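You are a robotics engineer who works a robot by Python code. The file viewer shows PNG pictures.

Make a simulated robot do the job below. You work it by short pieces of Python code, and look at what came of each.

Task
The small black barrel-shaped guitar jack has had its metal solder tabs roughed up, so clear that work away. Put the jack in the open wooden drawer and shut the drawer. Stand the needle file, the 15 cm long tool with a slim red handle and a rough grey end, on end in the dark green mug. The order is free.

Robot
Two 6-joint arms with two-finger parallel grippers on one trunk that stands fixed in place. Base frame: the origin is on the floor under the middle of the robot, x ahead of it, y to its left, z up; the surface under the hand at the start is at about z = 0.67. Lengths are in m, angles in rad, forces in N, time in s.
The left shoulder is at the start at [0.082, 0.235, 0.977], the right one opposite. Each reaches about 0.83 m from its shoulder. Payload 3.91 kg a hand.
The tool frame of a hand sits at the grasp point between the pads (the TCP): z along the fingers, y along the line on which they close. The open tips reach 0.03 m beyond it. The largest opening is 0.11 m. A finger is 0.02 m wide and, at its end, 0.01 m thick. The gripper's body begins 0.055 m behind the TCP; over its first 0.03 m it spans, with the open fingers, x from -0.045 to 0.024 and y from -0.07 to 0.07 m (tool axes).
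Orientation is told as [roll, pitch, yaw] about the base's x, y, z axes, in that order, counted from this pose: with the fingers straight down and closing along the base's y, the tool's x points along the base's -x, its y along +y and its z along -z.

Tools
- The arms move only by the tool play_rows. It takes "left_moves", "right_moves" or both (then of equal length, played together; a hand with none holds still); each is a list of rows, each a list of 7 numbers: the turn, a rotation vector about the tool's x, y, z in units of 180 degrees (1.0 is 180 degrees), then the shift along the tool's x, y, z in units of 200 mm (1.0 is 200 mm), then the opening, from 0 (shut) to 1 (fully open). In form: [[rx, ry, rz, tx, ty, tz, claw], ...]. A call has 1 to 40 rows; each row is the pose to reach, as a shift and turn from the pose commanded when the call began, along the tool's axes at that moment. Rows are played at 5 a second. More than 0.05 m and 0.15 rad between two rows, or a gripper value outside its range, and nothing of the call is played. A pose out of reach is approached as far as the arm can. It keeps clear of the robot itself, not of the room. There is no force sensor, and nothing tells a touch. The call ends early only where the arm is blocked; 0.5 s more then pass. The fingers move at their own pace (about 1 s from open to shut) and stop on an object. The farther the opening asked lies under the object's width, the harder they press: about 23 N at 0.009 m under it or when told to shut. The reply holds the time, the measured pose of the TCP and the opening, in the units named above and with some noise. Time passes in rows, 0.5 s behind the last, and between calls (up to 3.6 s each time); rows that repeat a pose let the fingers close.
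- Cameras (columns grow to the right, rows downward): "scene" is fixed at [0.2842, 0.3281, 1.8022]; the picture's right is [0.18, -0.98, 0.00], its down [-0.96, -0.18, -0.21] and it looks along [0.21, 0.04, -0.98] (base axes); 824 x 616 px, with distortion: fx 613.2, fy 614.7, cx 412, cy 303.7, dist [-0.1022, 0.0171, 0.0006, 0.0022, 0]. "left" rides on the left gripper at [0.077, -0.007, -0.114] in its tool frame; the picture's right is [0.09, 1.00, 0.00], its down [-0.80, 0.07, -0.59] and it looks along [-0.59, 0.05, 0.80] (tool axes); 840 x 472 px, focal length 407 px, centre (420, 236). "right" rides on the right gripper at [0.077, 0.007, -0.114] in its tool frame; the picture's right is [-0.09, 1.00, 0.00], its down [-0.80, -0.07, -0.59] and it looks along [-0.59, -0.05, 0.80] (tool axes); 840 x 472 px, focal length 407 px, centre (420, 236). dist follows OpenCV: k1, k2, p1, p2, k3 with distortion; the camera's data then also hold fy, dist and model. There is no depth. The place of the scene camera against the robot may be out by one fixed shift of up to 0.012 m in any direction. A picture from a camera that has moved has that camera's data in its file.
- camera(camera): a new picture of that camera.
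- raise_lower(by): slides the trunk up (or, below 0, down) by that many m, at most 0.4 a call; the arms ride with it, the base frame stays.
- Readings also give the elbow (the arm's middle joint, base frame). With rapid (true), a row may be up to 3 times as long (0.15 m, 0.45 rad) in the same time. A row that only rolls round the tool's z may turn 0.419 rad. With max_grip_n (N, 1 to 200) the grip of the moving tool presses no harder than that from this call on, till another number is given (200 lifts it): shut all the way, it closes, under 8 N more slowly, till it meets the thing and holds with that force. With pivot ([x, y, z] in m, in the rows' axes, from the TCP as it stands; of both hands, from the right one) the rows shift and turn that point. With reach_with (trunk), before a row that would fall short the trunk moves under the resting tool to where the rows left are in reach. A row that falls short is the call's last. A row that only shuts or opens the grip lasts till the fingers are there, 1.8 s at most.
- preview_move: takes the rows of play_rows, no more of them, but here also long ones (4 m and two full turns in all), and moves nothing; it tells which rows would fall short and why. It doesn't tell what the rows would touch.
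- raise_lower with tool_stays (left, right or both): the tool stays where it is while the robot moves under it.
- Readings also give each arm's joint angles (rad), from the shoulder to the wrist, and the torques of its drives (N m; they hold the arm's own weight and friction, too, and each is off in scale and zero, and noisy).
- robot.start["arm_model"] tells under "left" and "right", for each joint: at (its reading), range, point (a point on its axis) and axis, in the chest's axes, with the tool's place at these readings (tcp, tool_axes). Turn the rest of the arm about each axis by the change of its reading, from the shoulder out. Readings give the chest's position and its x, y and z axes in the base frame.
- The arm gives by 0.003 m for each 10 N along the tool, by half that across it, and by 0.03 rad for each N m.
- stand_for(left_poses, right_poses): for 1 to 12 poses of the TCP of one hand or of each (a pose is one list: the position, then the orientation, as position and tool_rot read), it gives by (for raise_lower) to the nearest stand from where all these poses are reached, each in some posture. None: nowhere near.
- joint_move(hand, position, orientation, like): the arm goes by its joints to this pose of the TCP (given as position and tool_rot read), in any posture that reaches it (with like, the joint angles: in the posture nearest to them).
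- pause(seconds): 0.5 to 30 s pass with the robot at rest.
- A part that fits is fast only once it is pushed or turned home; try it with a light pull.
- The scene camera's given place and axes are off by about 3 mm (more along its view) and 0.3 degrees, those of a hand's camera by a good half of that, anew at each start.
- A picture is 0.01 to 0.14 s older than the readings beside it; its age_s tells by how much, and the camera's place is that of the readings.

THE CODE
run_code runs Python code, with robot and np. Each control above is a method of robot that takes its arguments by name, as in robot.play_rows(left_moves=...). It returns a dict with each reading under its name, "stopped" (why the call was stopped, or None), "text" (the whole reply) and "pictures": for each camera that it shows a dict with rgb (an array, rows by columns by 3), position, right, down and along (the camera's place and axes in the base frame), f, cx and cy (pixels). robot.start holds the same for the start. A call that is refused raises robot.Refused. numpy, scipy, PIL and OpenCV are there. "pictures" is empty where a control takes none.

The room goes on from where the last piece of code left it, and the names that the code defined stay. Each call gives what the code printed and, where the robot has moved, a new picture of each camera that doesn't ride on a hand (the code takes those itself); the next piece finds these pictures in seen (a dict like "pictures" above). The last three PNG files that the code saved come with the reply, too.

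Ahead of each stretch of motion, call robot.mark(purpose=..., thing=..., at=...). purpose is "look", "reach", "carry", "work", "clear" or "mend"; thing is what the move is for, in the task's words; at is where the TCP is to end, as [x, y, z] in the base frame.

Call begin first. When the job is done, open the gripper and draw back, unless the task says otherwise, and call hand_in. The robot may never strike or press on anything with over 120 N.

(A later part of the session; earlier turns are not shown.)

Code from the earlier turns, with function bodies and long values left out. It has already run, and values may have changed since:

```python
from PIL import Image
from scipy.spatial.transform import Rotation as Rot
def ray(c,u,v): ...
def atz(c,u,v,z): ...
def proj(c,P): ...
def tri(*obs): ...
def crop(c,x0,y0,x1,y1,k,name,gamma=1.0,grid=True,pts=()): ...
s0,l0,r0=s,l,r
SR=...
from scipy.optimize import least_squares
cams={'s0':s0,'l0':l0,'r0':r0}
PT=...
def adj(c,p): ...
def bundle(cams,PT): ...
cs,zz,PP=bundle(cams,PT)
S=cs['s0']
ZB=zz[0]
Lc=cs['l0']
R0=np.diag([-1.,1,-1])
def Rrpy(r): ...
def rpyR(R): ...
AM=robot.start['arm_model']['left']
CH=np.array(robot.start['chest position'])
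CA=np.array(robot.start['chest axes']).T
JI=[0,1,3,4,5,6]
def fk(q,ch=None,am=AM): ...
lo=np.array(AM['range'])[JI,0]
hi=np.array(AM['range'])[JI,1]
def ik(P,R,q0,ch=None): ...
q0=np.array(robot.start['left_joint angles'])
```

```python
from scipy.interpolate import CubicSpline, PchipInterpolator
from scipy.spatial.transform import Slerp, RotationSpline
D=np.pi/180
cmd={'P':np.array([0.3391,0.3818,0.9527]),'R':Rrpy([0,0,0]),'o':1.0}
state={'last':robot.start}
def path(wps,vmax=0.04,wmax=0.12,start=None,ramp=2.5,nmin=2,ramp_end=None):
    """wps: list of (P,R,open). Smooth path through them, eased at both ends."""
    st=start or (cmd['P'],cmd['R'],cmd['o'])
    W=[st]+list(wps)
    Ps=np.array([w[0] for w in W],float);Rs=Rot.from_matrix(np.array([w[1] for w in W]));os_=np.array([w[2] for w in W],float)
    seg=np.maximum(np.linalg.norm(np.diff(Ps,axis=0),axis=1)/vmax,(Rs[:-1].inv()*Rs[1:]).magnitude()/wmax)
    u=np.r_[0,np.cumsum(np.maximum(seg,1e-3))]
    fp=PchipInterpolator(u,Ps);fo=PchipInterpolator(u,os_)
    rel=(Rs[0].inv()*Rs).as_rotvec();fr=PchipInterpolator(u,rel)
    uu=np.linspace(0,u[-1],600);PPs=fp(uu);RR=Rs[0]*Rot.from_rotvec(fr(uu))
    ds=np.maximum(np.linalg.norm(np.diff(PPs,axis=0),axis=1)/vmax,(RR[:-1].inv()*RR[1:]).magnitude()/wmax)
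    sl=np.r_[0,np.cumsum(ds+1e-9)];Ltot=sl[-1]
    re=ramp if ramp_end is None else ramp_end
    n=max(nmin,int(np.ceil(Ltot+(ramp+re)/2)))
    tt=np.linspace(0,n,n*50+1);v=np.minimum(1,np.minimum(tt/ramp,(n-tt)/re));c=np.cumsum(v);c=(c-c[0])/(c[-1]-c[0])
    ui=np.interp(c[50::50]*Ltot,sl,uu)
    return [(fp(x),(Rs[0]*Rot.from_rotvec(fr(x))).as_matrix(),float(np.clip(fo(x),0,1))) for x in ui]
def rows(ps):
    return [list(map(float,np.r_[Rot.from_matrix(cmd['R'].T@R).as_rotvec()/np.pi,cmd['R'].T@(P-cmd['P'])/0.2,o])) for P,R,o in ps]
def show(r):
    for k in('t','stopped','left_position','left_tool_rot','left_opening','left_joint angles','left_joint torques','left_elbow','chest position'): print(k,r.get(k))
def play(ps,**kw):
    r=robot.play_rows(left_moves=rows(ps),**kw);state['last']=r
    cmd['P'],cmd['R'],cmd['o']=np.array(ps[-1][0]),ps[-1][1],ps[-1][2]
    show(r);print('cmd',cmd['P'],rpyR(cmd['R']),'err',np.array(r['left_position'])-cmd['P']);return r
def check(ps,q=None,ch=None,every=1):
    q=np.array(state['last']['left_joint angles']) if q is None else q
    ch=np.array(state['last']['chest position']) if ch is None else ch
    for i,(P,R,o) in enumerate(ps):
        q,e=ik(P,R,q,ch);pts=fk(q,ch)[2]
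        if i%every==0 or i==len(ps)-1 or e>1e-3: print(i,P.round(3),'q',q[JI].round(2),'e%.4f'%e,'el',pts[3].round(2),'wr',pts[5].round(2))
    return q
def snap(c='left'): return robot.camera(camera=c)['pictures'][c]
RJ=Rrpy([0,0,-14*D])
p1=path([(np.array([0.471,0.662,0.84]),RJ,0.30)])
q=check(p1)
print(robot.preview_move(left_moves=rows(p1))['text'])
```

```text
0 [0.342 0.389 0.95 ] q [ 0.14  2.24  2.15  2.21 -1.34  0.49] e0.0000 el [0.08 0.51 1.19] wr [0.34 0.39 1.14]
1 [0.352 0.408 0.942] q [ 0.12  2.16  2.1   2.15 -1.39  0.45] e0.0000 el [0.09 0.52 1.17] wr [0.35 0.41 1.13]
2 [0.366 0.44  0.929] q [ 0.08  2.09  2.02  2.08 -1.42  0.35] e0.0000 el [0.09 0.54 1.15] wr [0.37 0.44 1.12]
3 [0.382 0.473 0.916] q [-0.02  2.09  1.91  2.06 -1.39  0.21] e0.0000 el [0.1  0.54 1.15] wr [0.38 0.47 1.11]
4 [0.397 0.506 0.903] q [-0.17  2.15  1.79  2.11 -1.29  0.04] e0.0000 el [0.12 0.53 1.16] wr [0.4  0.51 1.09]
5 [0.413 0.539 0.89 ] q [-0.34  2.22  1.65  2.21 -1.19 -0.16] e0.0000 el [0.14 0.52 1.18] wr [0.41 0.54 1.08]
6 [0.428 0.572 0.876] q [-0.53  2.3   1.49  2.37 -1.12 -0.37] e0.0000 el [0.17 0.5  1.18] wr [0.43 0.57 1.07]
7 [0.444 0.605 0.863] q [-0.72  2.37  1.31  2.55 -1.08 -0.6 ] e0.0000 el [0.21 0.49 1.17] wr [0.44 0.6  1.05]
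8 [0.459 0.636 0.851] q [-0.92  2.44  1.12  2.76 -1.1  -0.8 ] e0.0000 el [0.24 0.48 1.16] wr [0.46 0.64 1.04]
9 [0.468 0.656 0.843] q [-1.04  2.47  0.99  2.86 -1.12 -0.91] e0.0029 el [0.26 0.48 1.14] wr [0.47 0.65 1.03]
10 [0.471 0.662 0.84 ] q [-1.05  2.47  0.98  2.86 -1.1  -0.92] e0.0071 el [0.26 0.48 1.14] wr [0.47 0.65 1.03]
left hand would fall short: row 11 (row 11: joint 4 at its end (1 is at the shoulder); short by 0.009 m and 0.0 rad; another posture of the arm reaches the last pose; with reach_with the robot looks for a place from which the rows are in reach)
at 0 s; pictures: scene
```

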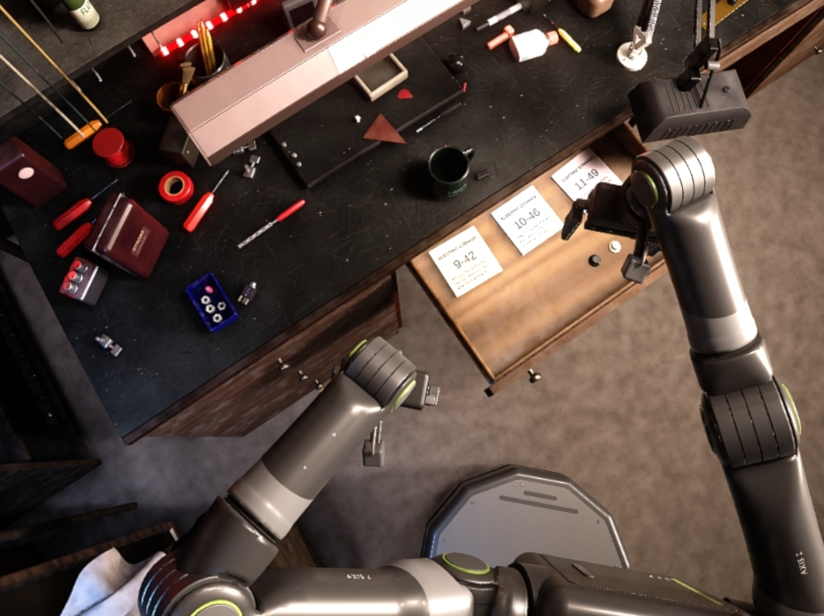

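```python
rng=np.random.default_rng(0)
def allik(P,R,ch,n=14):
    out=[]
    for k in range(n):
        q=np.zeros(7);q[JI]=lo+(hi-lo)*rng.random(6)
        q,e=ik(P,R,q,ch)
        if e<1e-3 and not any(np.abs(q-o).max()<0.05 for o in out): out.append(q)
    return out
def Ryt(yaw,tilt,roll=0):
    # yaw about z; fingers tilted forward (away from the camera side) by tilt; roll about the heading
    return Rot.from_euler('z',yaw*D).as_matrix()@Rot.from_euler('x',roll*D).as_matrix()@Rot.from_euler('y',-tilt*D).as_matrix()@R0
keys={'jack':([0.471,0.662,0.793],Ryt(-14,0)),
'drop':([0.505,0.225,0.706],Ryt(-14,0)),
'push0':([0.46,0.065,0.715],Ryt(45,60)),
'push1':([0.68,0.285,0.715],Ryt(45,60)),
'file':([0.625,0.625,0.793],Ryt(-43,0,11)),
'mug':([0.745,0.35,0.885],Ryt(-43,70))}
print(keys['file'][1][:,2],keys['mug'][1][:,2],keys['push0'][1][:,2])
for dz in (-0.1,0,0.1,0.2):
    ch=CH+[0,0,dz];print('== dz',dz)
    for k,(P,R) in keys.items():
        for q in allik(np.array(P),R,ch,8): print(k,q[JI].round(2),'el',fk(q,ch)[2][3].round(2))
```

```text
[ 0.1301  0.1395 -0.9816] [ 0.6872 -0.6409 -0.342 ] [ 0.6124  0.6124 -0.5   ]
== dz -0.1
jack [-1.    2.47  0.86  2.86 -1.28 -0.93] el [0.26 0.48 1.05]
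push1 [ 0.75  0.03  1.58 -0.71 -1.56  0.69] el [0.34 0.22 0.63]
push1 [ 0.75  0.03  1.58  2.43  1.56 -2.46] el [0.34 0.22 0.63]
file [ 1.27  0.92  0.51  0.36 -1.79 -1.29] el [0.37 0.46 0.88]
mug [ 1.05  0.76  1.05  1.44 -1.27 -0.72] el [0.37 0.43 0.8 ]
mug [ 1.05  0.76  1.05 -1.7   1.27  2.42] el [0.37 0.43 0.8 ]
== dz 0
jack [ 0.58  1.21  1.06  1.02 -1.91 -0.6 ] el [0.22 0.55 0.9 ]
push1 [ 0.6  -0.01  1.45 -0.77 -1.34  0.84] el [0.3  0.21 0.7 ]
push1 [ 0.6  -0.01  1.45  2.37  1.34 -2.3 ] el [0.3  0.21 0.7 ]
file [ 1.05  0.88  0.6  -2.68  1.67  1.91] el [0.35 0.46 0.92]
file [ 1.05  0.88  0.6   0.46 -1.67 -1.23] el [0.35 0.46 0.92]
mug [ 0.88  0.7   1.06  1.48 -1.16 -0.86] el [0.35 0.43 0.84]
== dz 0.1
jack [ 0.47  1.09  1.    0.96 -1.72 -0.64] el [0.21 0.54 0.95]
jack [ 0.47  1.09  1.   -2.18  1.72  2.5 ] el [0.21 0.54 0.95]
push1 [ 0.53 -0.03  1.22 -0.87 -1.12  1.07] el [0.28 0.21 0.78]
push1 [ 0.53 -0.03  1.22  2.27  1.12 -2.07] el [0.28 0.21 0.78]
file [ 0.97  0.81  0.46  0.47 -1.44 -1.25] el [0.35 0.45 0.98]
file [ 0.97  0.81  0.45 -2.68  1.44  1.89] el [0.35 0.45 0.98]
mug [ 0.77  0.63  0.95  1.54 -1.07 -1.08] el [0.33 0.41 0.9 ]
== dz 0.2
jack [ 0.46  0.95  0.79 -2.29  1.52  2.39] el [0.23 0.51 1.01]
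drop [ 0.34  0.05  1.46  0.06 -1.79 -0.17] el [0.22 0.25 0.85]
push1 [ 0.57 -0.03  0.81 -1.06 -0.91  1.43] el [0.29 0.21 0.89]
push1 [ 0.57 -0.03  0.81  2.09  0.91 -1.71] el [0.29 0.21 0.89]
mug [ 0.76  0.55  0.66  1.66 -1.02 -1.42] el [0.34 0.39 0.99]
mug [ 0.76  0.55  0.66 -1.48  1.02  1.72] el [0.34 0.39 0.99]
at 0 s; pictures: none, as the robot has not moved
```

```python
AX=np.array(AM['axis']);AX[[0,1,3,4,5,6]]/=np.linalg.norm(AX[[0,1,3,4,5,6]],axis=1)[:,None]
PTS=np.array(AM['point']);AT=np.array(AM['at']);TA=np.array(AM['tool_axes']).T
def rod(a,t):
    K=np.array([[0,-a[2],a[1]],[a[2],0,-a[0]],[-a[1],a[0],0]]);return np.eye(3)+np.sin(t)*K+(1-np.cos(t))*K@K
def fk(q,ch=None):
    ch=CH if ch is None else ch
    Rm=np.eye(3);t=np.zeros(3);pts=[]
    for i in range(7):
        p=PTS[i];pts.append(ch+CA@(Rm@p+t))
        if i==2: continue
        Ri=rod(AX[i],q[i]-AT[i]);t=t+Rm@(p-Ri@p);Rm=Rm@Ri
    return ch+CA@(Rm@np.array(AM['tcp'])+t),CA@Rm@TA,pts
def wrap(x): return (x+np.pi)%(2*np.pi)-np.pi
def sols(P,R,ch):
    W=np.array(P)-0.19*R[:,2];out=[];arm=[]
    for s in ([0.5,0.5,1.2],[-0.8,2.4,1.2],[0.2,2.2,2.2],[0.3,0,2],[1,0.9,.5],[-1.5,2.5,.6]):
        o=least_squares(lambda x:fk([x[0],x[1],0,x[2],0,0,0],ch)[2][5]-W,s,bounds=([-4,-3,0.0],[4,4,3]))
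        x=wrap(o.x)
        if np.linalg.norm(o.fun)<1e-4 and not any(np.abs(x-a).max()<.02 for a in arm): arm.append(x)
    for x in arm:
        for s in ([0,-1,0],[2,-1,0],[-2,-1,2]):
            o=least_squares(lambda y:(fk([x[0],x[1],0,x[2],*y],ch)[1]-R).ravel(),s)
            if np.linalg.norm(o.fun)<1e-3:
                y=wrap(o.x)
                if y[1]>0: y=wrap(np.array([y[0]+np.pi,-y[1],y[2]+np.pi]))
                out.append(np.array([x[0],x[1],0,x[2],*y]));break
    return out
def margin(q): return np.minimum(q[JI]-lo,hi-q[JI]).min()
for dz in (-0.2,-0.1,0,0.1,0.2,0.3):
    ch=CH+[0,0,dz];print('== dz',dz)
    for k,(P,R) in keys.items():
        for q in sorted(sols(P,R,ch),key=lambda q:q[1]): print(k,q[JI].round(2),'m %.2f'%margin(q),'el',fk(q,ch)[2][3].round(2))
```

```text
== dz -0.2
jack [ 1.18  1.23  0.82  0.63 -2.29 -0.82] m -0.28 el [0.29 0.53 0.8 ]
jack [-0.93  2.5   0.61  2.85 -1.58 -0.96] m 0.02 el [0.26 0.47 0.96]
drop [-0.55 -2.95  1.73 -2.89 -0.89 -0.44] m -2.55 el [0.27 0.18 1.06]
drop [ 1.03  0.32  1.83  0.84 -2.75  0.49] m -0.75 el [0.4  0.3  0.63]
push1 [-0.82 -2.75  1.48  1.84 -0.51  2.1 ] m -2.35 el [0.33 0.13 0.99]
push1 [ 0.94  0.09  1.61 -0.65 -1.75  0.58] m 0.25 el [0.39 0.23 0.59]
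mug [ 1.29  0.78  0.91  1.38 -1.39 -0.66] m 0.62 el [0.39 0.42 0.77]
mug [-1.07  2.92  0.63 -1.91 -1.16 -1.5 ] m -0.35 el [0.35 0.35 0.95]
== dz -0.1
jack [ 0.81  1.26  1.01  0.95 -2.11 -0.64] m -0.10 el [0.24 0.55 0.84]
jack [-1.    2.47  0.86  2.86 -1.28 -0.93] m 0.00 el [0.26 0.48 1.05]
drop [-0.75 -2.88  1.78 -2.7  -0.66 -0.59] m -2.48 el [0.32 0.17 1.11]
drop [ 0.79  0.23  1.88  0.49 -2.61  0.2 ] m -0.61 el [0.35 0.29 0.65]
push1 [-1.03 -2.69  1.45  1.58 -0.52  2.46] m -2.29 el [0.37 0.13 1.02]
push1 [ 0.75  0.03  1.58 -0.71 -1.56  0.69] m 0.43 el [0.34 0.22 0.63]
file [ 1.27  0.92  0.51  0.36 -1.79 -1.29] m 0.22 el [0.37 0.46 0.88]
mug [ 1.05  0.76  1.05  1.44 -1.27 -0.72] m 0.73 el [0.37 0.43 0.8 ]
mug [-1.16  2.93  0.82 -1.75 -1.11 -1.79] m -0.37 el [0.36 0.35 1.03]
== dz 0
jack [ 0.58  1.21  1.06  1.02 -1.91 -0.6 ] m 0.10 el [0.22 0.55 0.9 ]
jack [-1.24  2.52  0.92  3.05 -1.06 -1.01] m -0.18 el [0.28 0.48 1.11]
drop [-0.99 -2.8   1.73 -2.47 -0.49 -0.78] m -2.40 el [0.37 0.16 1.14]
drop [ 0.58  0.15  1.84  0.24 -2.39 -0.01] m -0.38 el [0.3  0.27 0.7 ]
push1 [-1.28 -2.65  1.3   1.45 -0.59  2.65] m -2.25 el [0.4  0.13 1.04]
push1 [ 0.6  -0.01  1.45 -0.77 -1.34  0.84] m 0.39 el [0.3  0.21 0.7 ]
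file [ 1.05  0.88  0.6   0.46 -1.67 -1.23] m 0.34 el [0.35 0.46 0.92]
mug [ 0.88  0.7   1.06  1.48 -1.16 -0.86] m 0.84 el [0.35 0.43 0.84]
mug [-1.34  2.98  0.83 -1.57 -1.12 -1.99] m -0.42 el [0.38 0.35 1.08]
== dz 0.1
jack [ 0.47  1.09  1.    0.96 -1.72 -0.64] m 0.28 el [0.21 0.54 0.95]
jack [-1.56  2.63  0.81 -2.93 -0.95 -1.15] m -0.41 el [0.32 0.47 1.14]
drop [-1.26 -2.74  1.58 -2.28 -0.39 -0.92] m -2.34 el [0.4  0.16 1.16]
drop [ 0.42  0.09  1.7   0.12 -2.1  -0.12] m -0.09 el [0.25 0.26 0.77]
push0 [-0.29 -1.03  1.61 -2.06 -0.67  1.32] m -0.62 el [ 0.07 -0.06  0.89]
push1 [-1.58 -2.64  1.02  1.44 -0.66  2.64] m -2.24 el [0.4  0.15 1.05]
push1 [ 0.53 -0.03  1.22 -0.87 -1.12  1.07] m 0.37 el [0.28 0.21 0.78]
file [ 0.97  0.81  0.46  0.47 -1.44 -1.25] m 0.42 el [0.35 0.45 0.98]
mug [ 0.77  0.63  0.95  1.54 -1.07 -1.08] m 0.91 el [0.33 0.41 0.9 ]
mug [-1.6   3.05  0.66 -1.42 -1.14 -2.07] m -0.48 el [0.39 0.35 1.09]
== dz 0.2
jack [ 0.46  0.95  0.79  0.85 -1.52 -0.75] m 0.49 el [0.22 0.51 1.01]
jack [-1.98  2.76  0.46 -2.61 -1.   -1.2 ] m -0.83 el [0.32 0.46 1.12]
drop [-1.55 -2.71  1.31 -2.3  -0.34 -0.87] m -2.31 el [0.41 0.17 1.17]
drop [ 0.34  0.05  1.46  0.06 -1.79 -0.17] m 0.22 el [0.22 0.25 0.85]
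push0 [-0.11 -0.72  1.3  -1.89 -0.88  1.55] m -0.31 el [0.08 0.01 0.91]
push1 [-2.03 -2.64  0.38  1.61 -0.72  2.31] m -2.24 el [0.36 0.19 1.02]
push1 [ 0.57 -0.03  0.81 -1.06 -0.91  1.43] m 0.37 el [0.29 0.21 0.89]
mug [ 0.76  0.55  0.66  1.66 -1.02 -1.43] m 0.63 el [0.34 0.39 0.99]
== dz 0.3
drop [-1.89 -2.7   0.88 -2.62 -0.38 -0.55] m -2.30 el [0.38 0.2  1.16]
drop [ 0.34  0.04  1.11  0.05 -1.44 -0.18] m 0.44 el [0.22 0.24 0.95]
push0 [ 0.12 -0.51  0.79 -1.85 -1.04  1.94] m -0.11 el [0.13 0.06 0.98]
at 0 s; pictures: none, as the robot has not moved
```

```python
def low(P,R,ch,seed=(0.5,0.4,1.4)):
    W=np.array(P)-0.19*R[:,2]
    o=least_squares(lambda x:fk([x[0],x[1],0,x[2],0,0,0],ch)[2][5]-W,seed,bounds=([-2,-1.5,0.0],[3,1.9,3]))
    if np.linalg.norm(o.fun)>1e-4: return None
    x=o.x
    for s in ([0,-1.3,0],[2,-1,0],[-2,-1,2]):
        o=least_squares(lambda y:(fk([x[0],x[1],0,x[2],*y],ch)[1]-R).ravel(),s)
        if np.linalg.norm(o.fun)<1e-3:
            y=wrap(o.x)
            if y[1]>0: y=wrap(np.array([y[0]+np.pi,-y[1],y[2]+np.pi]))
            return np.array([x[0],x[1],0,x[2],*y])
N=np.array([1,1,0])/2**.5; T=np.array([1,-1,0])/2**.5
C0=np.array([0.381,0.208,0.70])
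for dz in (0,0.08):
  ch=CH+[0,0,dz]
  for s_ in (0.04,0.085,0.14,0.2):
    for yaw in (-15,10,30,45):
        line=''
        for tilt in (15,30,45,60,75):
            R=Ryt(yaw,tilt);P=C0+s_*T-0.02*N-0.03*R[:,2];q=low(P,R,ch)
            line+='  none   ' if q is None else ' %5.2f(J%d)'%(margin(q),JI[np.minimum(q[JI]-lo,hi-q[JI]).argmin()]+1)
        print(dz,s_,yaw,line)
for z in (1.0,1.1,1.2,1.3,1.4): 
    Lp=atz(S,690,110,z);M=np.array([0.737,0.357,0.842]);sh=Lp+(M-Lp)*(ZB-z)/(0.842-z);print(z,Lp,atz(S,645,141,z),proj(S,sh))
crop(S,600,0,800,230,5,'a.png',0.6)
crop(S,140,0,480,190,4,'b.png',1.0)
```

```text
0 0.04 -15  -0.45(J6) -0.17(J6) -0.12(J4) -0.09(J4)  0.03(J4)
0 0.04 10  -0.32(J6) -0.36(J2)  none     none     none   
0 0.04 30  -0.22(J6) -0.72(J2)  none     none     none   
0 0.04 45  -0.18(J6) -0.84(J2)  none     none     none   
0 0.085 -15  -0.34(J6) -0.06(J2) -0.14(J2) -0.15(J2) -0.08(J2)
0 0.085 10  -0.21(J6) -0.47(J2)  none     none     none   
0 0.085 30  -0.18(J2) -0.71(J2)  none     none     none   
0 0.085 45  -0.20(J2) -0.71(J2)  none     none     none   
0 0.14 -15  -0.23(J6) -0.17(J2) -0.30(J2) -0.34(J2) -0.27(J2)
0 0.14 10  -0.15(J2) -0.48(J2)  none     none     none   
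0 0.14 30  -0.19(J2) -0.59(J2)  none     none     none   
0 0.14 45  -0.20(J2) -0.55(J2)  none     none     none   
0 0.2 -15  -0.13(J6) -0.20(J2) -0.36(J2) -0.44(J2) -0.39(J2)
0 0.2 10  -0.14(J2) -0.41(J2) -0.91(J2)  none     none   
0 0.2 30  -0.17(J2) -0.45(J2)  none     none     none   
0 0.2 45  -0.16(J2) -0.41(J2) -0.68(J2)  none    -0.82(J2)
0.08 0.04 -15  -0.10(J6)  0.07(J2)  0.08(J2)  0.12(J2)  0.18(J2)
0.08 0.04 10  -0.05(J2) -0.30(J2) -0.52(J2) -0.53(J2) -0.37(J2)
0.08 0.04 30  -0.14(J2) -0.54(J2)  none     none    -0.80(J2)
0.08 0.04 45  -0.17(J2) -0.60(J2)  none     none     none   
0.08 0.085 -15  -0.03(J6) -0.06(J2) -0.08(J2) -0.04(J2)  0.03(J2)
0.08 0.085 10  -0.12(J2) -0.38(J2) -0.64(J2) -0.68(J2) -0.48(J2)
0.08 0.085 30  -0.19(J2) -0.55(J2)  none     none    -0.84(J2)
0.08 0.085 45  -0.20(J2) -0.56(J2)  none     none    -0.79(J2)
0.08 0.14 -15  -0.05(J2) -0.15(J2) -0.21(J2) -0.19(J2) -0.10(J2)
0.08 0.14 10  -0.15(J2) -0.40(J2) -0.67(J2) -0.75(J2) -0.55(J2)
0.08 0.14 30  -0.19(J2) -0.49(J2)  none     none    -0.73(J2)
0.08 0.14 45  -0.20(J2) -0.47(J2) -0.74(J2) -0.83(J2) -0.63(J2)
0.08 0.2 -15  -0.07(J2) -0.18(J2) -0.27(J2) -0.27(J2) -0.19(J2)
0.08 0.2 10  -0.14(J2) -0.36(J2) -0.57(J2) -0.66(J2) -0.54(J2)
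0.08 0.2 30  -0.17(J2) -0.40(J2) -0.62(J2) -0.71(J2) -0.59(J2)
0.08 0.2 45  -0.17(J2) -0.37(J2) -0.53(J2) -0.57(J2) -0.49(J2)
1.0 [0.8211 0.014  1.    ] [0.7556 0.0773 1.    ] [345.8117 189.1132]
1.1 [0.7542 0.0534 1.1   ] [0.6968 0.1088 1.1   ] [393.4149 177.6125]
1.2 [0.6873 0.0929 1.2   ] [0.638  0.1404 1.2   ] [414.3242 172.6174]
1.3 [0.6203 0.1323 1.3   ] [0.5792 0.172  1.3   ] [426.0671 169.8273]
1.4 [0.5534 0.1717 1.4   ] [0.5204 0.2036 1.4   ] [433.586  168.0465]
at 0 s; pictures: a.png, b.png
```

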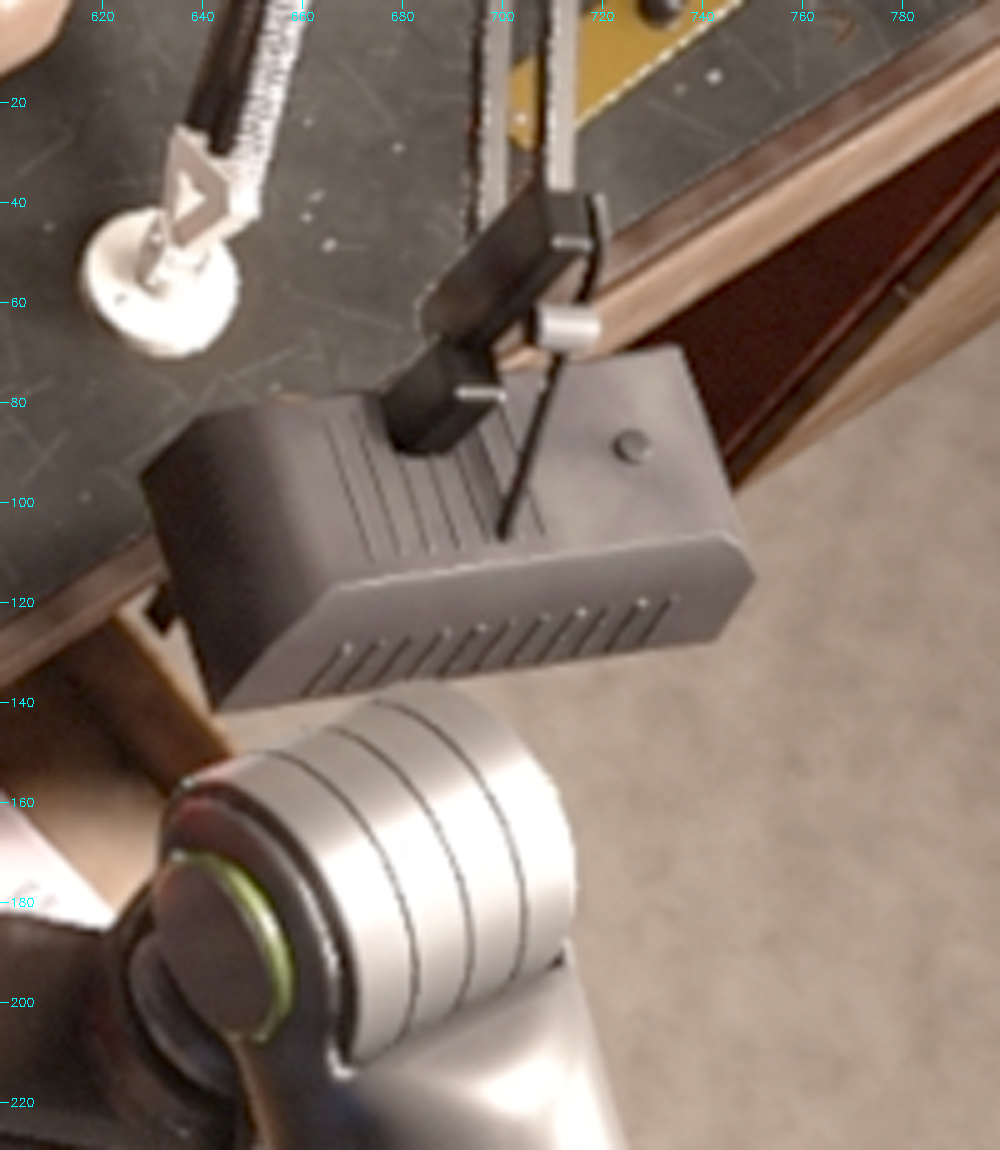

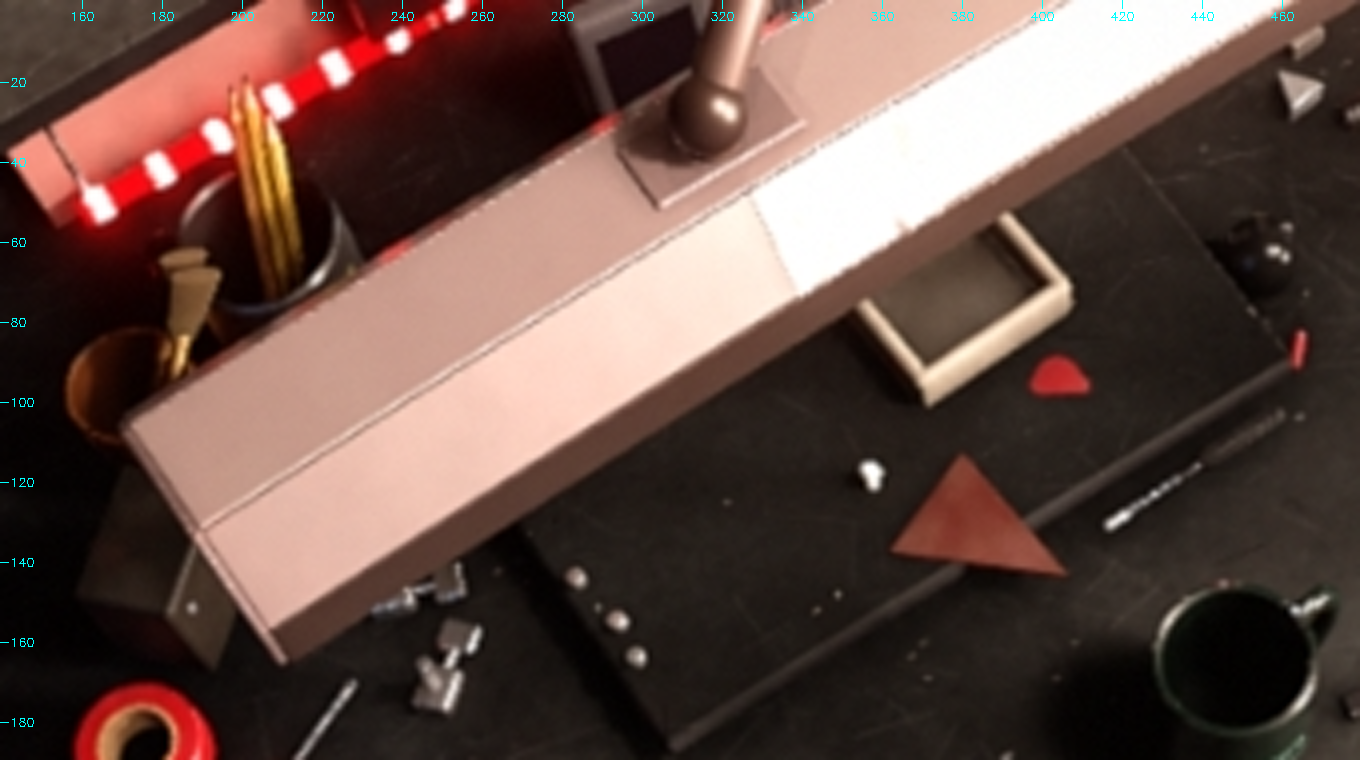

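```python
def mg(P,R,ch):
    q=low(P,R,ch)
    return '  none    ' if q is None else ' %5.2f(J%d)'%(margin(q),JI[np.minimum(q[JI]-lo,hi-q[JI]).argmin()]+1)
for dz in (0,0.06,0.12):
  ch=CH+[0,0,dz];print('=== dz',dz)
  for s_ in (0.04,0.14):
    for yaw in (-60,-45,-30,-15):
        print('push',s_,yaw,''.join(mg(C0+s_*T-0.03*N-0.03*Ryt(yaw,t)[:,2],Ryt(yaw,t),ch) for t in (10,20,30,45,60)))
  for P in ([0.505,0.225],[0.57,0.16]):
    print('drop',P,''.join(mg(np.array(P+[0.675])-0.03*Ryt(-14,t)[:,2],Ryt(-14,t),ch) for t in (0,10,20,30,40)))
    print(' high',P,''.join(mg(np.array(P+[0.80])-0.03*Ryt(-14,t)[:,2],Ryt(-14,t),ch) for t in (0,10,20,30,40)))
  for z in (0.763,0.82): print('jack',z,''.join(mg(np.array([0.471,0.662,z])-0.03*Ryt(-14,t)[:,2],Ryt(-14,t),ch) for t in (0,10,20,30,40)))
  for t in (0,20,35): print('file tilt',t,''.join(mg(np.array([0.628,0.629,0.762])-0.03*Ryt(-43,t,r_)[:,2],Ryt(-43,t,r_),ch) for r_ in (0,2,4,6,8,10)))
```

```text
=== dz 0
push 0.04 -60  -0.60(J6) -0.42(J6) -0.14(J6)  0.08(J4)  0.15(J4)
push 0.04 -45  -0.58(J6) -0.44(J6) -0.20(J6) -0.03(J4)  0.03(J4)
push 0.04 -30  -0.55(J6) -0.43(J6) -0.24(J6) -0.11(J4) -0.06(J4)
push 0.04 -15  -0.51(J6) -0.35(J6) -0.14(J6) -0.13(J4) -0.10(J4)
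push 0.14 -60  -0.41(J6) -0.33(J6) -0.19(J6)  0.13(J6)  0.30(J4)
push 0.14 -45  -0.38(J6) -0.29(J6) -0.15(J6)  0.14(J6)  0.19(J4)
push 0.14 -30  -0.34(J6) -0.21(J6) -0.06(J6) -0.03(J2)  0.01(J2)
push 0.14 -15  -0.30(J6) -0.14(J2) -0.24(J2) -0.40(J2) -0.45(J2)
drop [0.505, 0.225]  -0.38(J6) -0.26(J6) -0.11(J6)  0.08(J6)  0.26(J4)
 high [0.505, 0.225]  -0.65(J6) -0.54(J6) -0.42(J6) -0.26(J6) -0.08(J6)
drop [0.57, 0.16]  -0.24(J6) -0.14(J6) -0.02(J6)  0.14(J6)  0.34(J6)
 high [0.57, 0.16]  -0.50(J6) -0.42(J6) -0.33(J6) -0.21(J6) -0.05(J6)
jack 0.763   0.10(J6)  0.32(J6)  0.61(J6)  0.94(J6)  0.57(J5)
jack 0.82  -0.01(J6)  0.21(J6)  0.52(J6)  0.82(J5)  none    
file tilt 0   none      none      none      0.18(J4)  0.37(J6)  0.34(J6)
file tilt 20   none      none      0.21(J4)  0.41(J4)  0.43(J6)  0.44(J6)
file tilt 35   none      none      none      0.34(J4)  0.46(J4)  0.54(J6)
=== dz 0.06
push 0.04 -60  -0.37(J6) -0.23(J6)  0.01(J6)  0.20(J4)  0.30(J4)
push 0.04 -45  -0.34(J6) -0.20(J6)  0.02(J6)  0.10(J4)  0.19(J4)
push 0.04 -30  -0.30(J6) -0.15(J6)  0.05(J6)  0.04(J4)  0.11(J4)
push 0.04 -15  -0.25(J6) -0.06(J6) -0.00(J2) -0.01(J2)  0.04(J2)
push 0.14 -60  -0.22(J6) -0.14(J6) -0.01(J6)  0.28(J6)  0.44(J4)
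push 0.14 -45  -0.18(J6) -0.08(J6)  0.06(J6)  0.22(J2)  0.30(J2)
push 0.14 -30  -0.14(J6) -0.04(J2) -0.04(J2) -0.02(J2)  0.04(J2)
push 0.14 -15  -0.09(J6) -0.15(J2) -0.23(J2) -0.31(J2) -0.30(J2)
drop [0.505, 0.225]  -0.21(J6) -0.08(J6)  0.08(J6)  0.28(J6)  0.37(J4)
 high [0.505, 0.225]  -0.53(J6) -0.42(J6) -0.29(J6) -0.12(J6)  0.09(J6)
drop [0.57, 0.16]  -0.08(J6)  0.02(J6)  0.16(J6)  0.33(J6)  0.32(J2)
 high [0.57, 0.16]  -0.38(J6) -0.30(J6) -0.19(J6) -0.05(J6)  0.13(J6)
jack 0.763   0.21(J6)  0.42(J6)  0.68(J6)  0.95(J6)  0.85(J5)
jack 0.82   0.10(J6)  0.33(J6)  0.61(J6)  0.94(J6)  0.59(J5)
file tilt 0   none      none      none      none      0.32(J4)  0.47(J4)
file tilt 20   none      none      none      0.29(J4)  0.45(J4)  0.55(J4)
file tilt 35   none      none      none      none      0.32(J4)  0.44(J4)
=== dz 0.12
push 0.04 -60  -0.14(J6) -0.02(J6)  0.18(J6)  0.35(J4)  0.47(J4)
push 0.04 -45  -0.10(J6)  0.04(J6)  0.24(J6)  0.26(J4)  0.37(J4)
push 0.04 -30  -0.06(J6)  0.10(J6)  0.20(J4)  0.21(J4)  0.30(J4)
push 0.04 -15  -0.01(J6)  0.04(J2)  0.02(J2)  0.05(J2)  0.10(J2)
push 0.14 -60  -0.02(J6)  0.06(J6)  0.18(J6)  0.36(J2)  0.45(J2)
push 0.14 -45   0.02(J6)  0.07(J2)  0.12(J2)  0.22(J2)  0.30(J2)
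push 0.14 -30  -0.01(J2) -0.02(J2) -0.02(J2)  0.02(J2)  0.09(J2)
push 0.14 -15  -0.05(J2) -0.12(J2) -0.17(J2) -0.20(J2) -0.16(J2)
drop [0.505, 0.225]  -0.03(J6)  0.10(J6)  0.27(J6)  0.48(J6)  0.50(J2)
 high [0.505, 0.225]  -0.39(J6) -0.27(J6) -0.12(J6)  0.06(J6)  0.25(J4)
drop [0.57, 0.16]   0.09(J6)  0.20(J6)  0.34(J2)  0.32(J2)  0.31(J2)
 high [0.57, 0.16]  -0.25(J6) -0.15(J6) -0.03(J6)  0.13(J6)  0.32(J6)
jack 0.763   0.32(J6)  0.51(J6)  0.73(J6)  0.96(J6)  0.99(J5)
jack 0.82   0.22(J6)  0.42(J6)  0.68(J6)  0.95(J6)  0.86(J5)
file tilt 0   none      none      none      none      none      0.26(J4)
file tilt 20   none      none      none      none      0.13(J4)  0.38(J4)
file tilt 35   none      none      none      none      none      none
at 0 s; pictures: none, as the robot has not moved
```

```python
AR=robot.start['arm_model']['right']
def fkR(q,ch):
    Rm=np.eye(3);t=np.zeros(3);pts=[]
    for i in range(7):
        p=np.array(AR['point'][i]);pts.append(ch+CA@(Rm@p+t))
        if i==2: continue
        a=np.array(AR['axis'][i]);Ri=rod(a/np.linalg.norm(a),q[i]-AR['at'][i]);t=t+Rm@(p-Ri@p);Rm=Rm@Ri
    return ch+CA@(Rm@np.array(AR['tcp'])+t),CA@Rm@np.array(AR['tool_axes']).T,pts
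qr=np.array(robot.start['right_joint angles']);Pr,Rr,_=fkR(qr,CH)
x=qr[JI].copy()
for dz in np.arange(0.02,0.31,0.04):
    def res(x):
        q=np.zeros(7);q[JI]=x;p,R,_=fkR(q,CH+[0,0,dz]);return np.r_[p-Pr,0.2*(R-Rr).ravel()]
    x=least_squares(res,x).x;q=np.zeros(7);q[JI]=x;print(round(dz,2),x.round(2),fkR(q,CH+[0,0,dz])[2][3])
# distance of a point from the pink lamp's sight frustum (positive = outside)
o_,d1=ray(S,211,165);_,d2=ray(S,470,3);_,d3=ray(S,171,108)
n1=np.cross(d1,d2);n1/=np.linalg.norm(n1);n1*=np.sign(n1@(np.array([0.3,0.3,1])-o_))
n2=np.cross(d1,d3);n2/=np.linalg.norm(n2);n2*=np.sign(n2@(np.array([0.3,0.9,1])-o_))
def lampd(P):
    a,b=n1@(P-o_),n2@(P-o_)
    return np.hypot(a,b) if a>0 and b>0 else max(a,b)
for P,R in (([0.56,0.56,0.85],Ryt(-43,0,14)),([0.59,0.59,0.84],Ryt(-43,0,12)),([0.52,0.52,0.87],Ryt(-43,0,18))):
    qe=low(P,R,CH);print('end',qe.round(2))
    for t in np.linspace(0,1,11):
        q=q0+(qe-q0)*t;p,Rq,pts=fk(q);print('  ',p.round(3),'z',Rq[:,2].round(2),'el',pts[3].round(2),'wr',pts[5].round(2),'lamp %.3f'%lampd(pts[5]))
```

```text
0.02 [ 1.9  -0.22  0.41  0.44 -2.12  0.71] [ 0.3871 -0.0481  1.0955]
0.06 [ 1.74 -0.25  0.61  0.36 -2.17  0.73] [ 0.3966 -0.049   1.0834]
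0.1 [ 1.62 -0.29  0.72  0.29 -2.18  0.73] [ 0.3968 -0.048   1.082 ]
0.14 [ 1.51 -0.33  0.79  0.21 -2.16  0.7 ] [ 0.3922 -0.0464  1.0863]
0.18 [ 1.41 -0.36  0.83  0.13 -2.13  0.67] [ 0.3847 -0.0449  1.0953]
0.22 [ 1.32 -0.38  0.85  0.06 -2.07  0.64] [ 0.3755 -0.0438  1.1086]
0.26 [ 1.24 -0.41  0.85  0.   -2.01  0.62] [ 0.3659 -0.0434  1.1262]
0.3 [ 1.17 -0.42  0.83 -0.04 -1.93  0.6 ] [ 0.3571 -0.0437  1.1479]
end [ 0.77  1.    0.    1.34  0.74 -2.01 -0.87]
   [0.337 0.378 0.956] z [ 0.  0. -1.] el [0.08 0.5  1.2 ] wr [0.34 0.38 1.15] lamp 0.276
   [0.366 0.412 0.966] z [ 0.12  0.03 -0.99] el [0.08 0.53 1.17] wr [0.34 0.41 1.15] lamp 0.249
   [0.393 0.446 0.973] z [ 0.22  0.05 -0.98] el [0.09 0.55 1.13] wr [0.35 0.44 1.16] lamp 0.225
   [0.418 0.48  0.976] z [ 0.29  0.08 -0.95] el [0.1  0.57 1.09] wr [0.36 0.46 1.16] lamp 0.203
   [0.44  0.512 0.973] z [ 0.35  0.11 -0.93] el [0.11 0.58 1.05] wr [0.37 0.49 1.15] lamp 0.184
   [0.461 0.54  0.964] z [ 0.37  0.14 -0.92] el [0.13 0.58 1.02] wr [0.39 0.51 1.14] lamp 0.168
   [0.481 0.562 0.949] z [ 0.37  0.16 -0.91] el [0.16 0.58 0.98] wr [0.41 0.53 1.12] lamp 0.153
   [0.501 0.577 0.928] z [ 0.35  0.18 -0.92] el [0.19 0.57 0.95] wr [0.43 0.54 1.1 ] lamp 0.140
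   [0.521 0.582 0.903] z [ 0.31  0.19 -0.93] el [0.22 0.55 0.92] wr [0.46 0.55 1.08] lamp 0.130
   [0.541 0.576 0.876] z [ 0.25  0.18 -0.95] el [0.25 0.53 0.9 ] wr [0.49 0.54 1.06] lamp 0.126
   [0.56 0.56 0.85] z [ 0.16  0.18 -0.97] el [0.29 0.51 0.88] wr [0.53 0.53 1.03] lamp 0.126
end [ 0.9   0.95  0.    1.05  0.61 -1.93 -1.04]
   [0.337 0.378 0.956] z [ 0.  0. -1.] el [0.08 0.5  1.2 ] wr [0.34 0.38 1.15] lamp 0.276
   [0.375 0.418 0.974] z [ 0.16  0.03 -0.99] el [0.08 0.53 1.17] wr [0.35 0.41 1.16] lamp 0.241
   [0.408 0.459 0.989] z [ 0.28  0.05 -0.96] el [0.09 0.55 1.13] wr [0.35 0.45 1.17] lamp 0.209
   [0.436 0.502 0.998] z [ 0.38  0.09 -0.92] el [0.1  0.57 1.09] wr [0.36 0.49 1.17] lamp 0.183
   [0.461 0.543 0.998] z [ 0.44  0.12 -0.89] el [0.12 0.58 1.05] wr [0.38 0.52 1.17] lamp 0.161
   [0.482 0.579 0.987] z [ 0.46  0.15 -0.88] el [0.14 0.58 1.01] wr [0.4  0.55 1.15] lamp 0.143
   [0.504 0.606 0.967] z [ 0.45  0.18 -0.88] el [0.17 0.57 0.98] wr [0.42 0.57 1.13] lamp 0.126
   [0.525 0.623 0.94 ] z [ 0.41  0.19 -0.89] el [0.21 0.56 0.95] wr [0.45 0.59 1.11] lamp 0.108
   [0.547 0.626 0.907] z [ 0.34  0.18 -0.92] el [0.24 0.54 0.92] wr [0.48 0.59 1.08] lamp 0.092
   [0.569 0.615 0.872] z [ 0.25  0.17 -0.95] el [0.28 0.52 0.9 ] wr [0.52 0.58 1.05] lamp 0.086
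   [0.59 0.59 0.84] z [ 0.14  0.15 -0.98] el [0.32 0.49 0.89] wr [0.56 0.56 1.03] lamp 0.089
end [ 0.67  1.08  0.    1.66  0.88 -2.08 -0.64]
   [0.337 0.378 0.956] z [ 0.  0. -1.] el [0.08 0.5  1.2 ] wr [0.34 0.38 1.15] lamp 0.276
   [0.356 0.405 0.959] z [ 0.08  0.03 -1.  ] el [0.08 0.53 1.17] wr [0.34 0.4  1.15] lamp 0.258
   [0.375 0.432 0.959] z [ 0.15  0.06 -0.99] el [0.09 0.55 1.14] wr [0.35 0.42 1.15] lamp 0.242
   [0.394 0.457 0.957] z [ 0.21  0.09 -0.97] el [0.1  0.56 1.1 ] wr [0.36 0.44 1.14] lamp 0.228
   [0.413 0.48  0.953] z [ 0.25  0.12 -0.96] el [0.11 0.57 1.06] wr [0.37 0.46 1.14] lamp 0.215
   [0.432 0.5   0.945] z [ 0.28  0.14 -0.95] el [0.13 0.58 1.03] wr [0.38 0.47 1.12] lamp 0.204
   [0.45  0.516 0.934] z [ 0.3   0.17 -0.94] el [0.15 0.58 0.99] wr [0.39 0.48 1.11] lamp 0.194
   [0.468 0.527 0.92 ] z [ 0.3   0.19 -0.93] el [0.17 0.57 0.96] wr [0.41 0.49 1.1 ] lamp 0.186
   [0.486 0.531 0.904] z [ 0.28  0.21 -0.94] el [0.2  0.56 0.93] wr [0.43 0.49 1.08] lamp 0.181
   [0.503 0.529 0.887] z [ 0.25  0.22 -0.94] el [0.23 0.55 0.9 ] wr [0.46 0.49 1.07] lamp 0.178
   [0.52 0.52 0.87] z [ 0.21  0.23 -0.95] el [0.25 0.53 0.88] wr [0.48 0.48 1.05] lamp 0.178
at 0 s; pictures: none, as the robot has not moved
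```

```python
tc={'position':np.array([0.077,-0.007,-0.114]),'f':406.7,'cx':420.,'cy':236.}
Rl=Rrpy(robot.start['left_tool_rot'])
for k in('right','down','along'): tc[k]=Rl.T@l0[k]
print(tc)
def atx(u,v,x):
    o,d=ray(tc,u,v);return o+d*(x-o[0])/d[0]
def aty(u,v,y):
    o,d=ray(tc,u,v);return o+d*(y-o[1])/d[1]
crop(l0,520,150,740,320,5,'a.png',0.6)
crop(l0,100,130,320,300,5,'b.png',0.6)
crop(S,550,170,690,300,7,'c.png',0.6,pts=[proj(S,r0['position']),proj(S,np.array([0.5911,0.1167+0.06,1.0085]))])
```

```text
{'position': array([ 0.077, -0.007, -0.114]), 'f': 406.7, 'cx': 420.0, 'cy': 236.0, 'right': array([ 0.0886,  0.9961, -0.0004]), 'down': array([-0.801 ,  0.0709, -0.5946]), 'along': array([-0.5922,  0.053 ,  0.804 ])}
at 0 s; pictures: a.png, b.png, c.png
```

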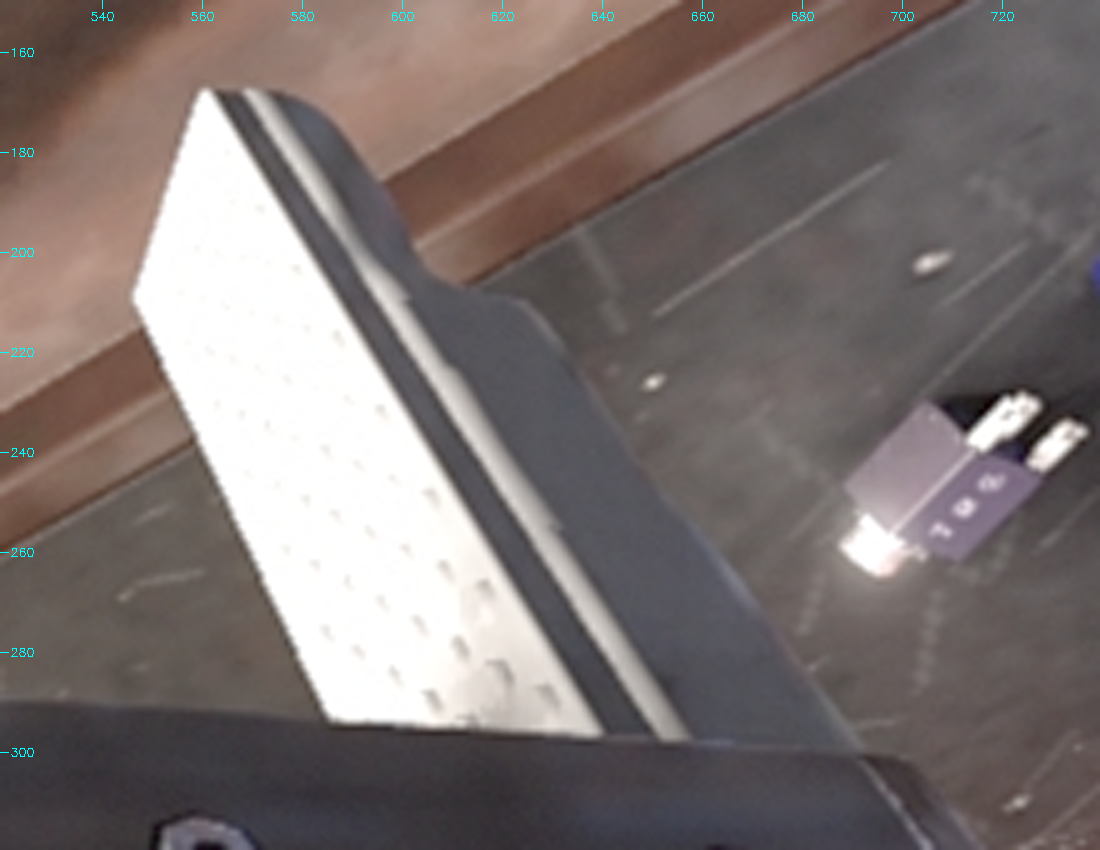

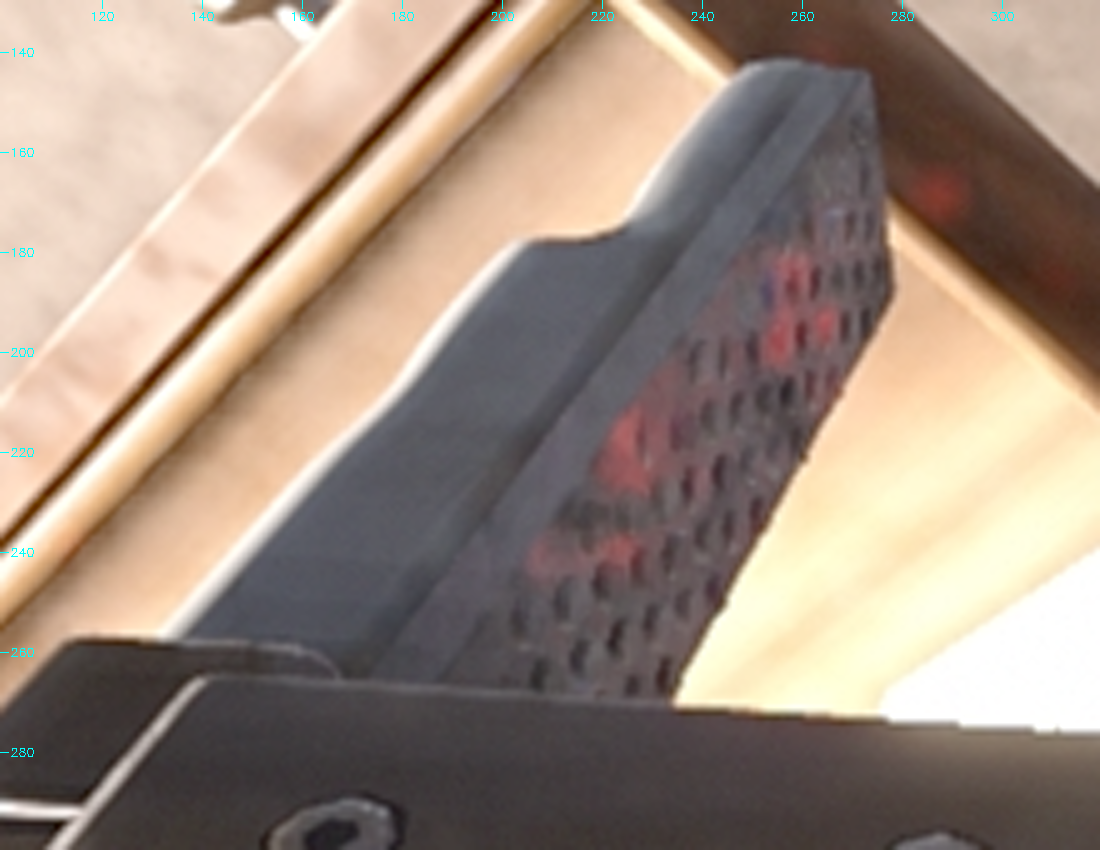

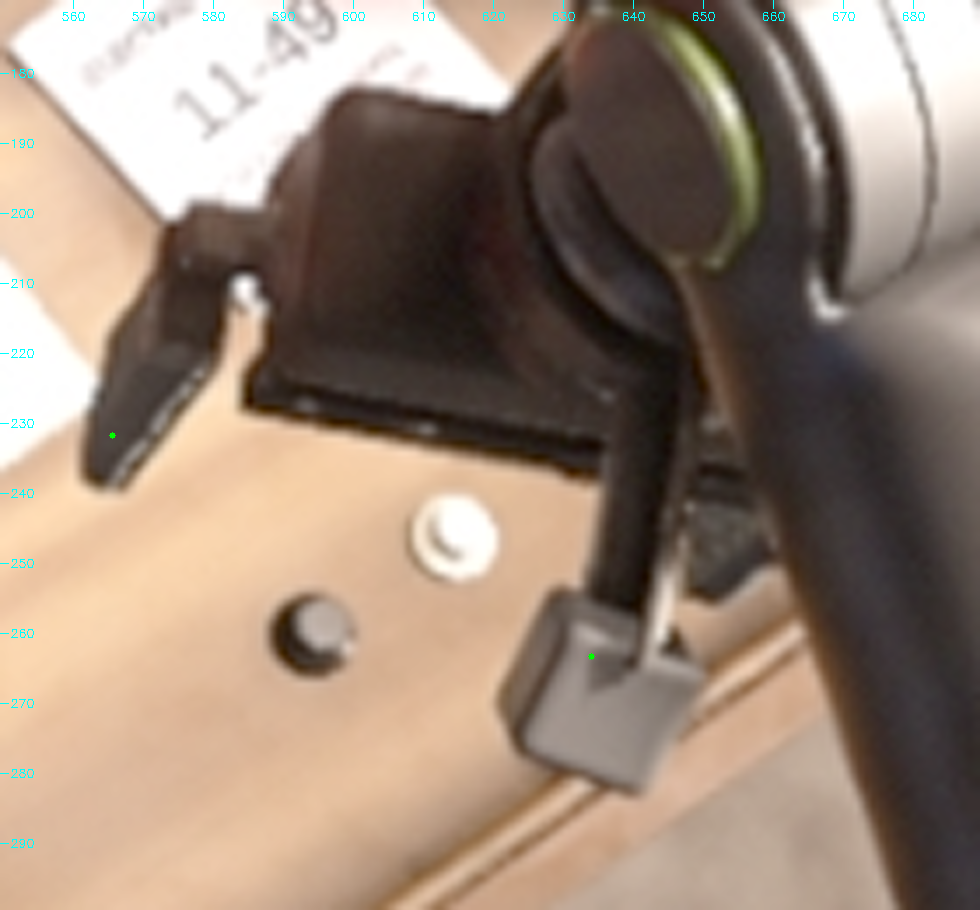

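```python
for p in [(560,167),(546,209),(640,296),(585,293)]: print('pad+',aty(*p,0.055))
for p in [(272.5,143.5),(278.5,188),(234,270)]: print('pad-',aty(*p,-0.055))
for p in [(560,167),(575,167.5),(585,173),(603,202),(610,206),(624,210),(635,224),(652,250),(690,298)]: print('out+',atx(*p,0.01))
for p in [(272.5,143.5),(255,141.5),(247,144),(226,173),(203,178),(175,210),(134,257)]: print('out-',atx(*p,0.01))
RJ=Ryt(-14,20)
TIPJ=np.array([0.4735,0.6614,0.766])
Phov=TIPJ+[0,0,0.055]-0.03*RJ[:,2]+np.array([-0.012,0,0])
qe=low(Phov,RJ,CH);print(Phov,rpyR(RJ),qe,margin(qe))
for t in np.linspace(0,1,11):
    q=q0+(qe-q0)*t;p,Rq,pts=fk(q);print('  ',p.round(3),'z',Rq[:,2].round(2),'el',pts[3].round(2),'wr',pts[5].round(2),'lamp %.3f'%lampd(pts[5]))
print(proj(S,qe[:3]*0+fk(qe)[2][3]),atz(S,30,300,0.7),atz(S,100,560,0.6))
```

```text
pad+ [0.0082 0.055  0.0321]
pad+ [-0.0119  0.055   0.0325]
pad+ [ 0.0088  0.055  -0.0403]
pad+ [-0.0117  0.055  -0.0184]
pad- [ 0.0116 -0.055   0.025 ]
pad- [-0.007 -0.055  0.025]
pad- [-0.0077 -0.055  -0.0227]
out+ [0.01   0.0534 0.0284]
out+ [0.01   0.0596 0.029 ]
out+ [0.01   0.0622 0.0249]
out+ [0.01   0.0614 0.0038]
out+ [0.01   0.0629 0.0015]
out+ [ 0.01    0.067  -0.0004]
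out+ [ 0.01    0.0672 -0.0085]
out+ [ 0.01    0.0664 -0.0218]
out+ [ 0.01    0.0671 -0.0411]
out- [ 0.01   -0.0562  0.0284]
out- [ 0.01   -0.0627  0.0288]
out- [ 0.01   -0.0648  0.0262]
out- [ 0.01   -0.0639  0.0037]
out- [ 0.01   -0.0693 -0.0006]
out- [ 0.01   -0.0692 -0.0191]
out- [ 0.01   -0.069  -0.0395]
[0.4515 0.6639 0.8492] [ 0.     -0.3491 -0.2443] [ 0.1739  1.5718  0.      1.259   1.695  -1.4282 -0.5158] 0.578931576993059
   [0.337 0.378 0.956] z [ 0.  0. -1.] el [0.08 0.5  1.2 ] wr [0.34 0.38 1.15] lamp 0.276
   [0.363 0.4   0.962] z [ 0.08 -0.03 -1.  ] el [0.08 0.52 1.19] wr [0.35 0.41 1.15] lamp 0.249
   [0.387 0.425 0.965] z [ 0.14 -0.05 -0.99] el [0.09 0.53 1.17] wr [0.36 0.43 1.15] lamp 0.223
   [0.407 0.453 0.966] z [ 0.2  -0.06 -0.98] el [0.09 0.54 1.14] wr [0.37 0.46 1.15] lamp 0.200
   [0.425 0.483 0.964] z [ 0.25 -0.07 -0.97] el [0.09 0.55 1.12] wr [0.38 0.5  1.15] lamp 0.181
   [0.438 0.514 0.957] z [ 0.29 -0.08 -0.95] el [0.1  0.56 1.1 ] wr [0.38 0.53 1.14] lamp 0.167
   [0.448 0.546 0.945] z [ 0.32 -0.08 -0.94] el [0.1  0.57 1.08] wr [0.39 0.56 1.12] lamp 0.159
   [0.455 0.578 0.929] z [ 0.34 -0.08 -0.94] el [0.11 0.58 1.05] wr [0.39 0.59 1.11] lamp 0.159
   [0.457 0.609 0.907] z [ 0.35 -0.08 -0.93] el [0.11 0.58 1.03] wr [0.39 0.62 1.08] lamp 0.165
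   [0.456 0.638 0.881] z [ 0.34 -0.08 -0.94] el [0.11 0.58 1.01] wr [0.39 0.65 1.06] lamp 0.176
   [0.452 0.664 0.849] z [ 0.33 -0.08 -0.94] el [0.12 0.58 0.98] wr [0.39 0.68 1.03] lamp 0.191
[200.9051 523.8498] [0.3884 1.1061 0.7   ] [-0.0677  0.8806  0.6   ]
at 0 s; pictures: none, as the robot has not moved
```

```python
Phov=TIPJ+[0,0,0.07]-0.03*RJ[:,2]+np.array([-0.012,0.002,0])
qe=low(Phov,RJ,CH);print(Phov,qe)
robot.mark(purpose='reach',thing='guitar jack',at=[float(v) for v in TIPJ-0.03*RJ[:,2]])
r=robot.joint_move(hand='left',position=[float(v) for v in Phov],orientation=[float(v) for v in rpyR(RJ)],like=[float(v) for v in qe])
state['last']=r;cmd['P']=Phov.copy();cmd['R']=RJ.copy();show(r);print(r['text'])
l1=snap();Image.fromarray(l1['rgb']).save('a.png')
print(proj(l1,[0.471,0.662,0.775]))
```

```text
[0.4515 0.6659 0.8642] [ 0.2095  1.5821  0.      1.2417  1.6944 -1.4651 -0.52  ]
t 2.2
stopped None
left_position [0.4514, 0.6669, 0.8625]
left_tool_rot [-0.001, -0.348, -0.243]
left_opening 0.1099
left_joint angles [0.187, 1.6, 0.0, 1.258, 1.716, -1.445, -0.51]
left_joint torques [7.1, 17.89, -0.38, -0.4, 0.16, 0.35, -0.02]
left_elbow [0.1195, 0.5838, 0.9933]
chest position [0.004, 0.0032, 0.9786]
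t: 2.2
left_position: [0.4514, 0.6669, 0.8625]
left_tool_rot: [-0.001, -0.348, -0.243]
left_opening: 0.1099
left_joint angles: [0.187, 1.6, 0.0, 1.258, 1.716, -1.445, -0.51]
left_joint torques: [7.1, 17.89, -0.38, -0.4, 0.16, 0.35, -0.02]
left_elbow: [0.1195, 0.5838, 0.9933]
right_position: [0.5897, 0.1155, 1.0404]
right_tool_rot: [-0.002, 0.003, -0.001]
right_opening: 0.11
right_joint angles: [2.056, -0.192, 0.0, 0.148, 0.48, -2.009, 0.648]
right_joint torques: [17.5, 9.97, -0.08, 4.34, 0.13, 0.07, 0.1]
right_elbow: [0.3643, -0.0447, 1.1242]
trunk travel left (down, up): [-0.472, 0.468]
chest position: [0.004, 0.0032, 0.9786]
chest axes: [[1.0, 0.0, -0.0036], [0.0, 1.0, -0.0032], [0.0036, 0.0032, 1.0]]
[420.6353  95.9882]
at 2 s; pictures: scene, a.png
```

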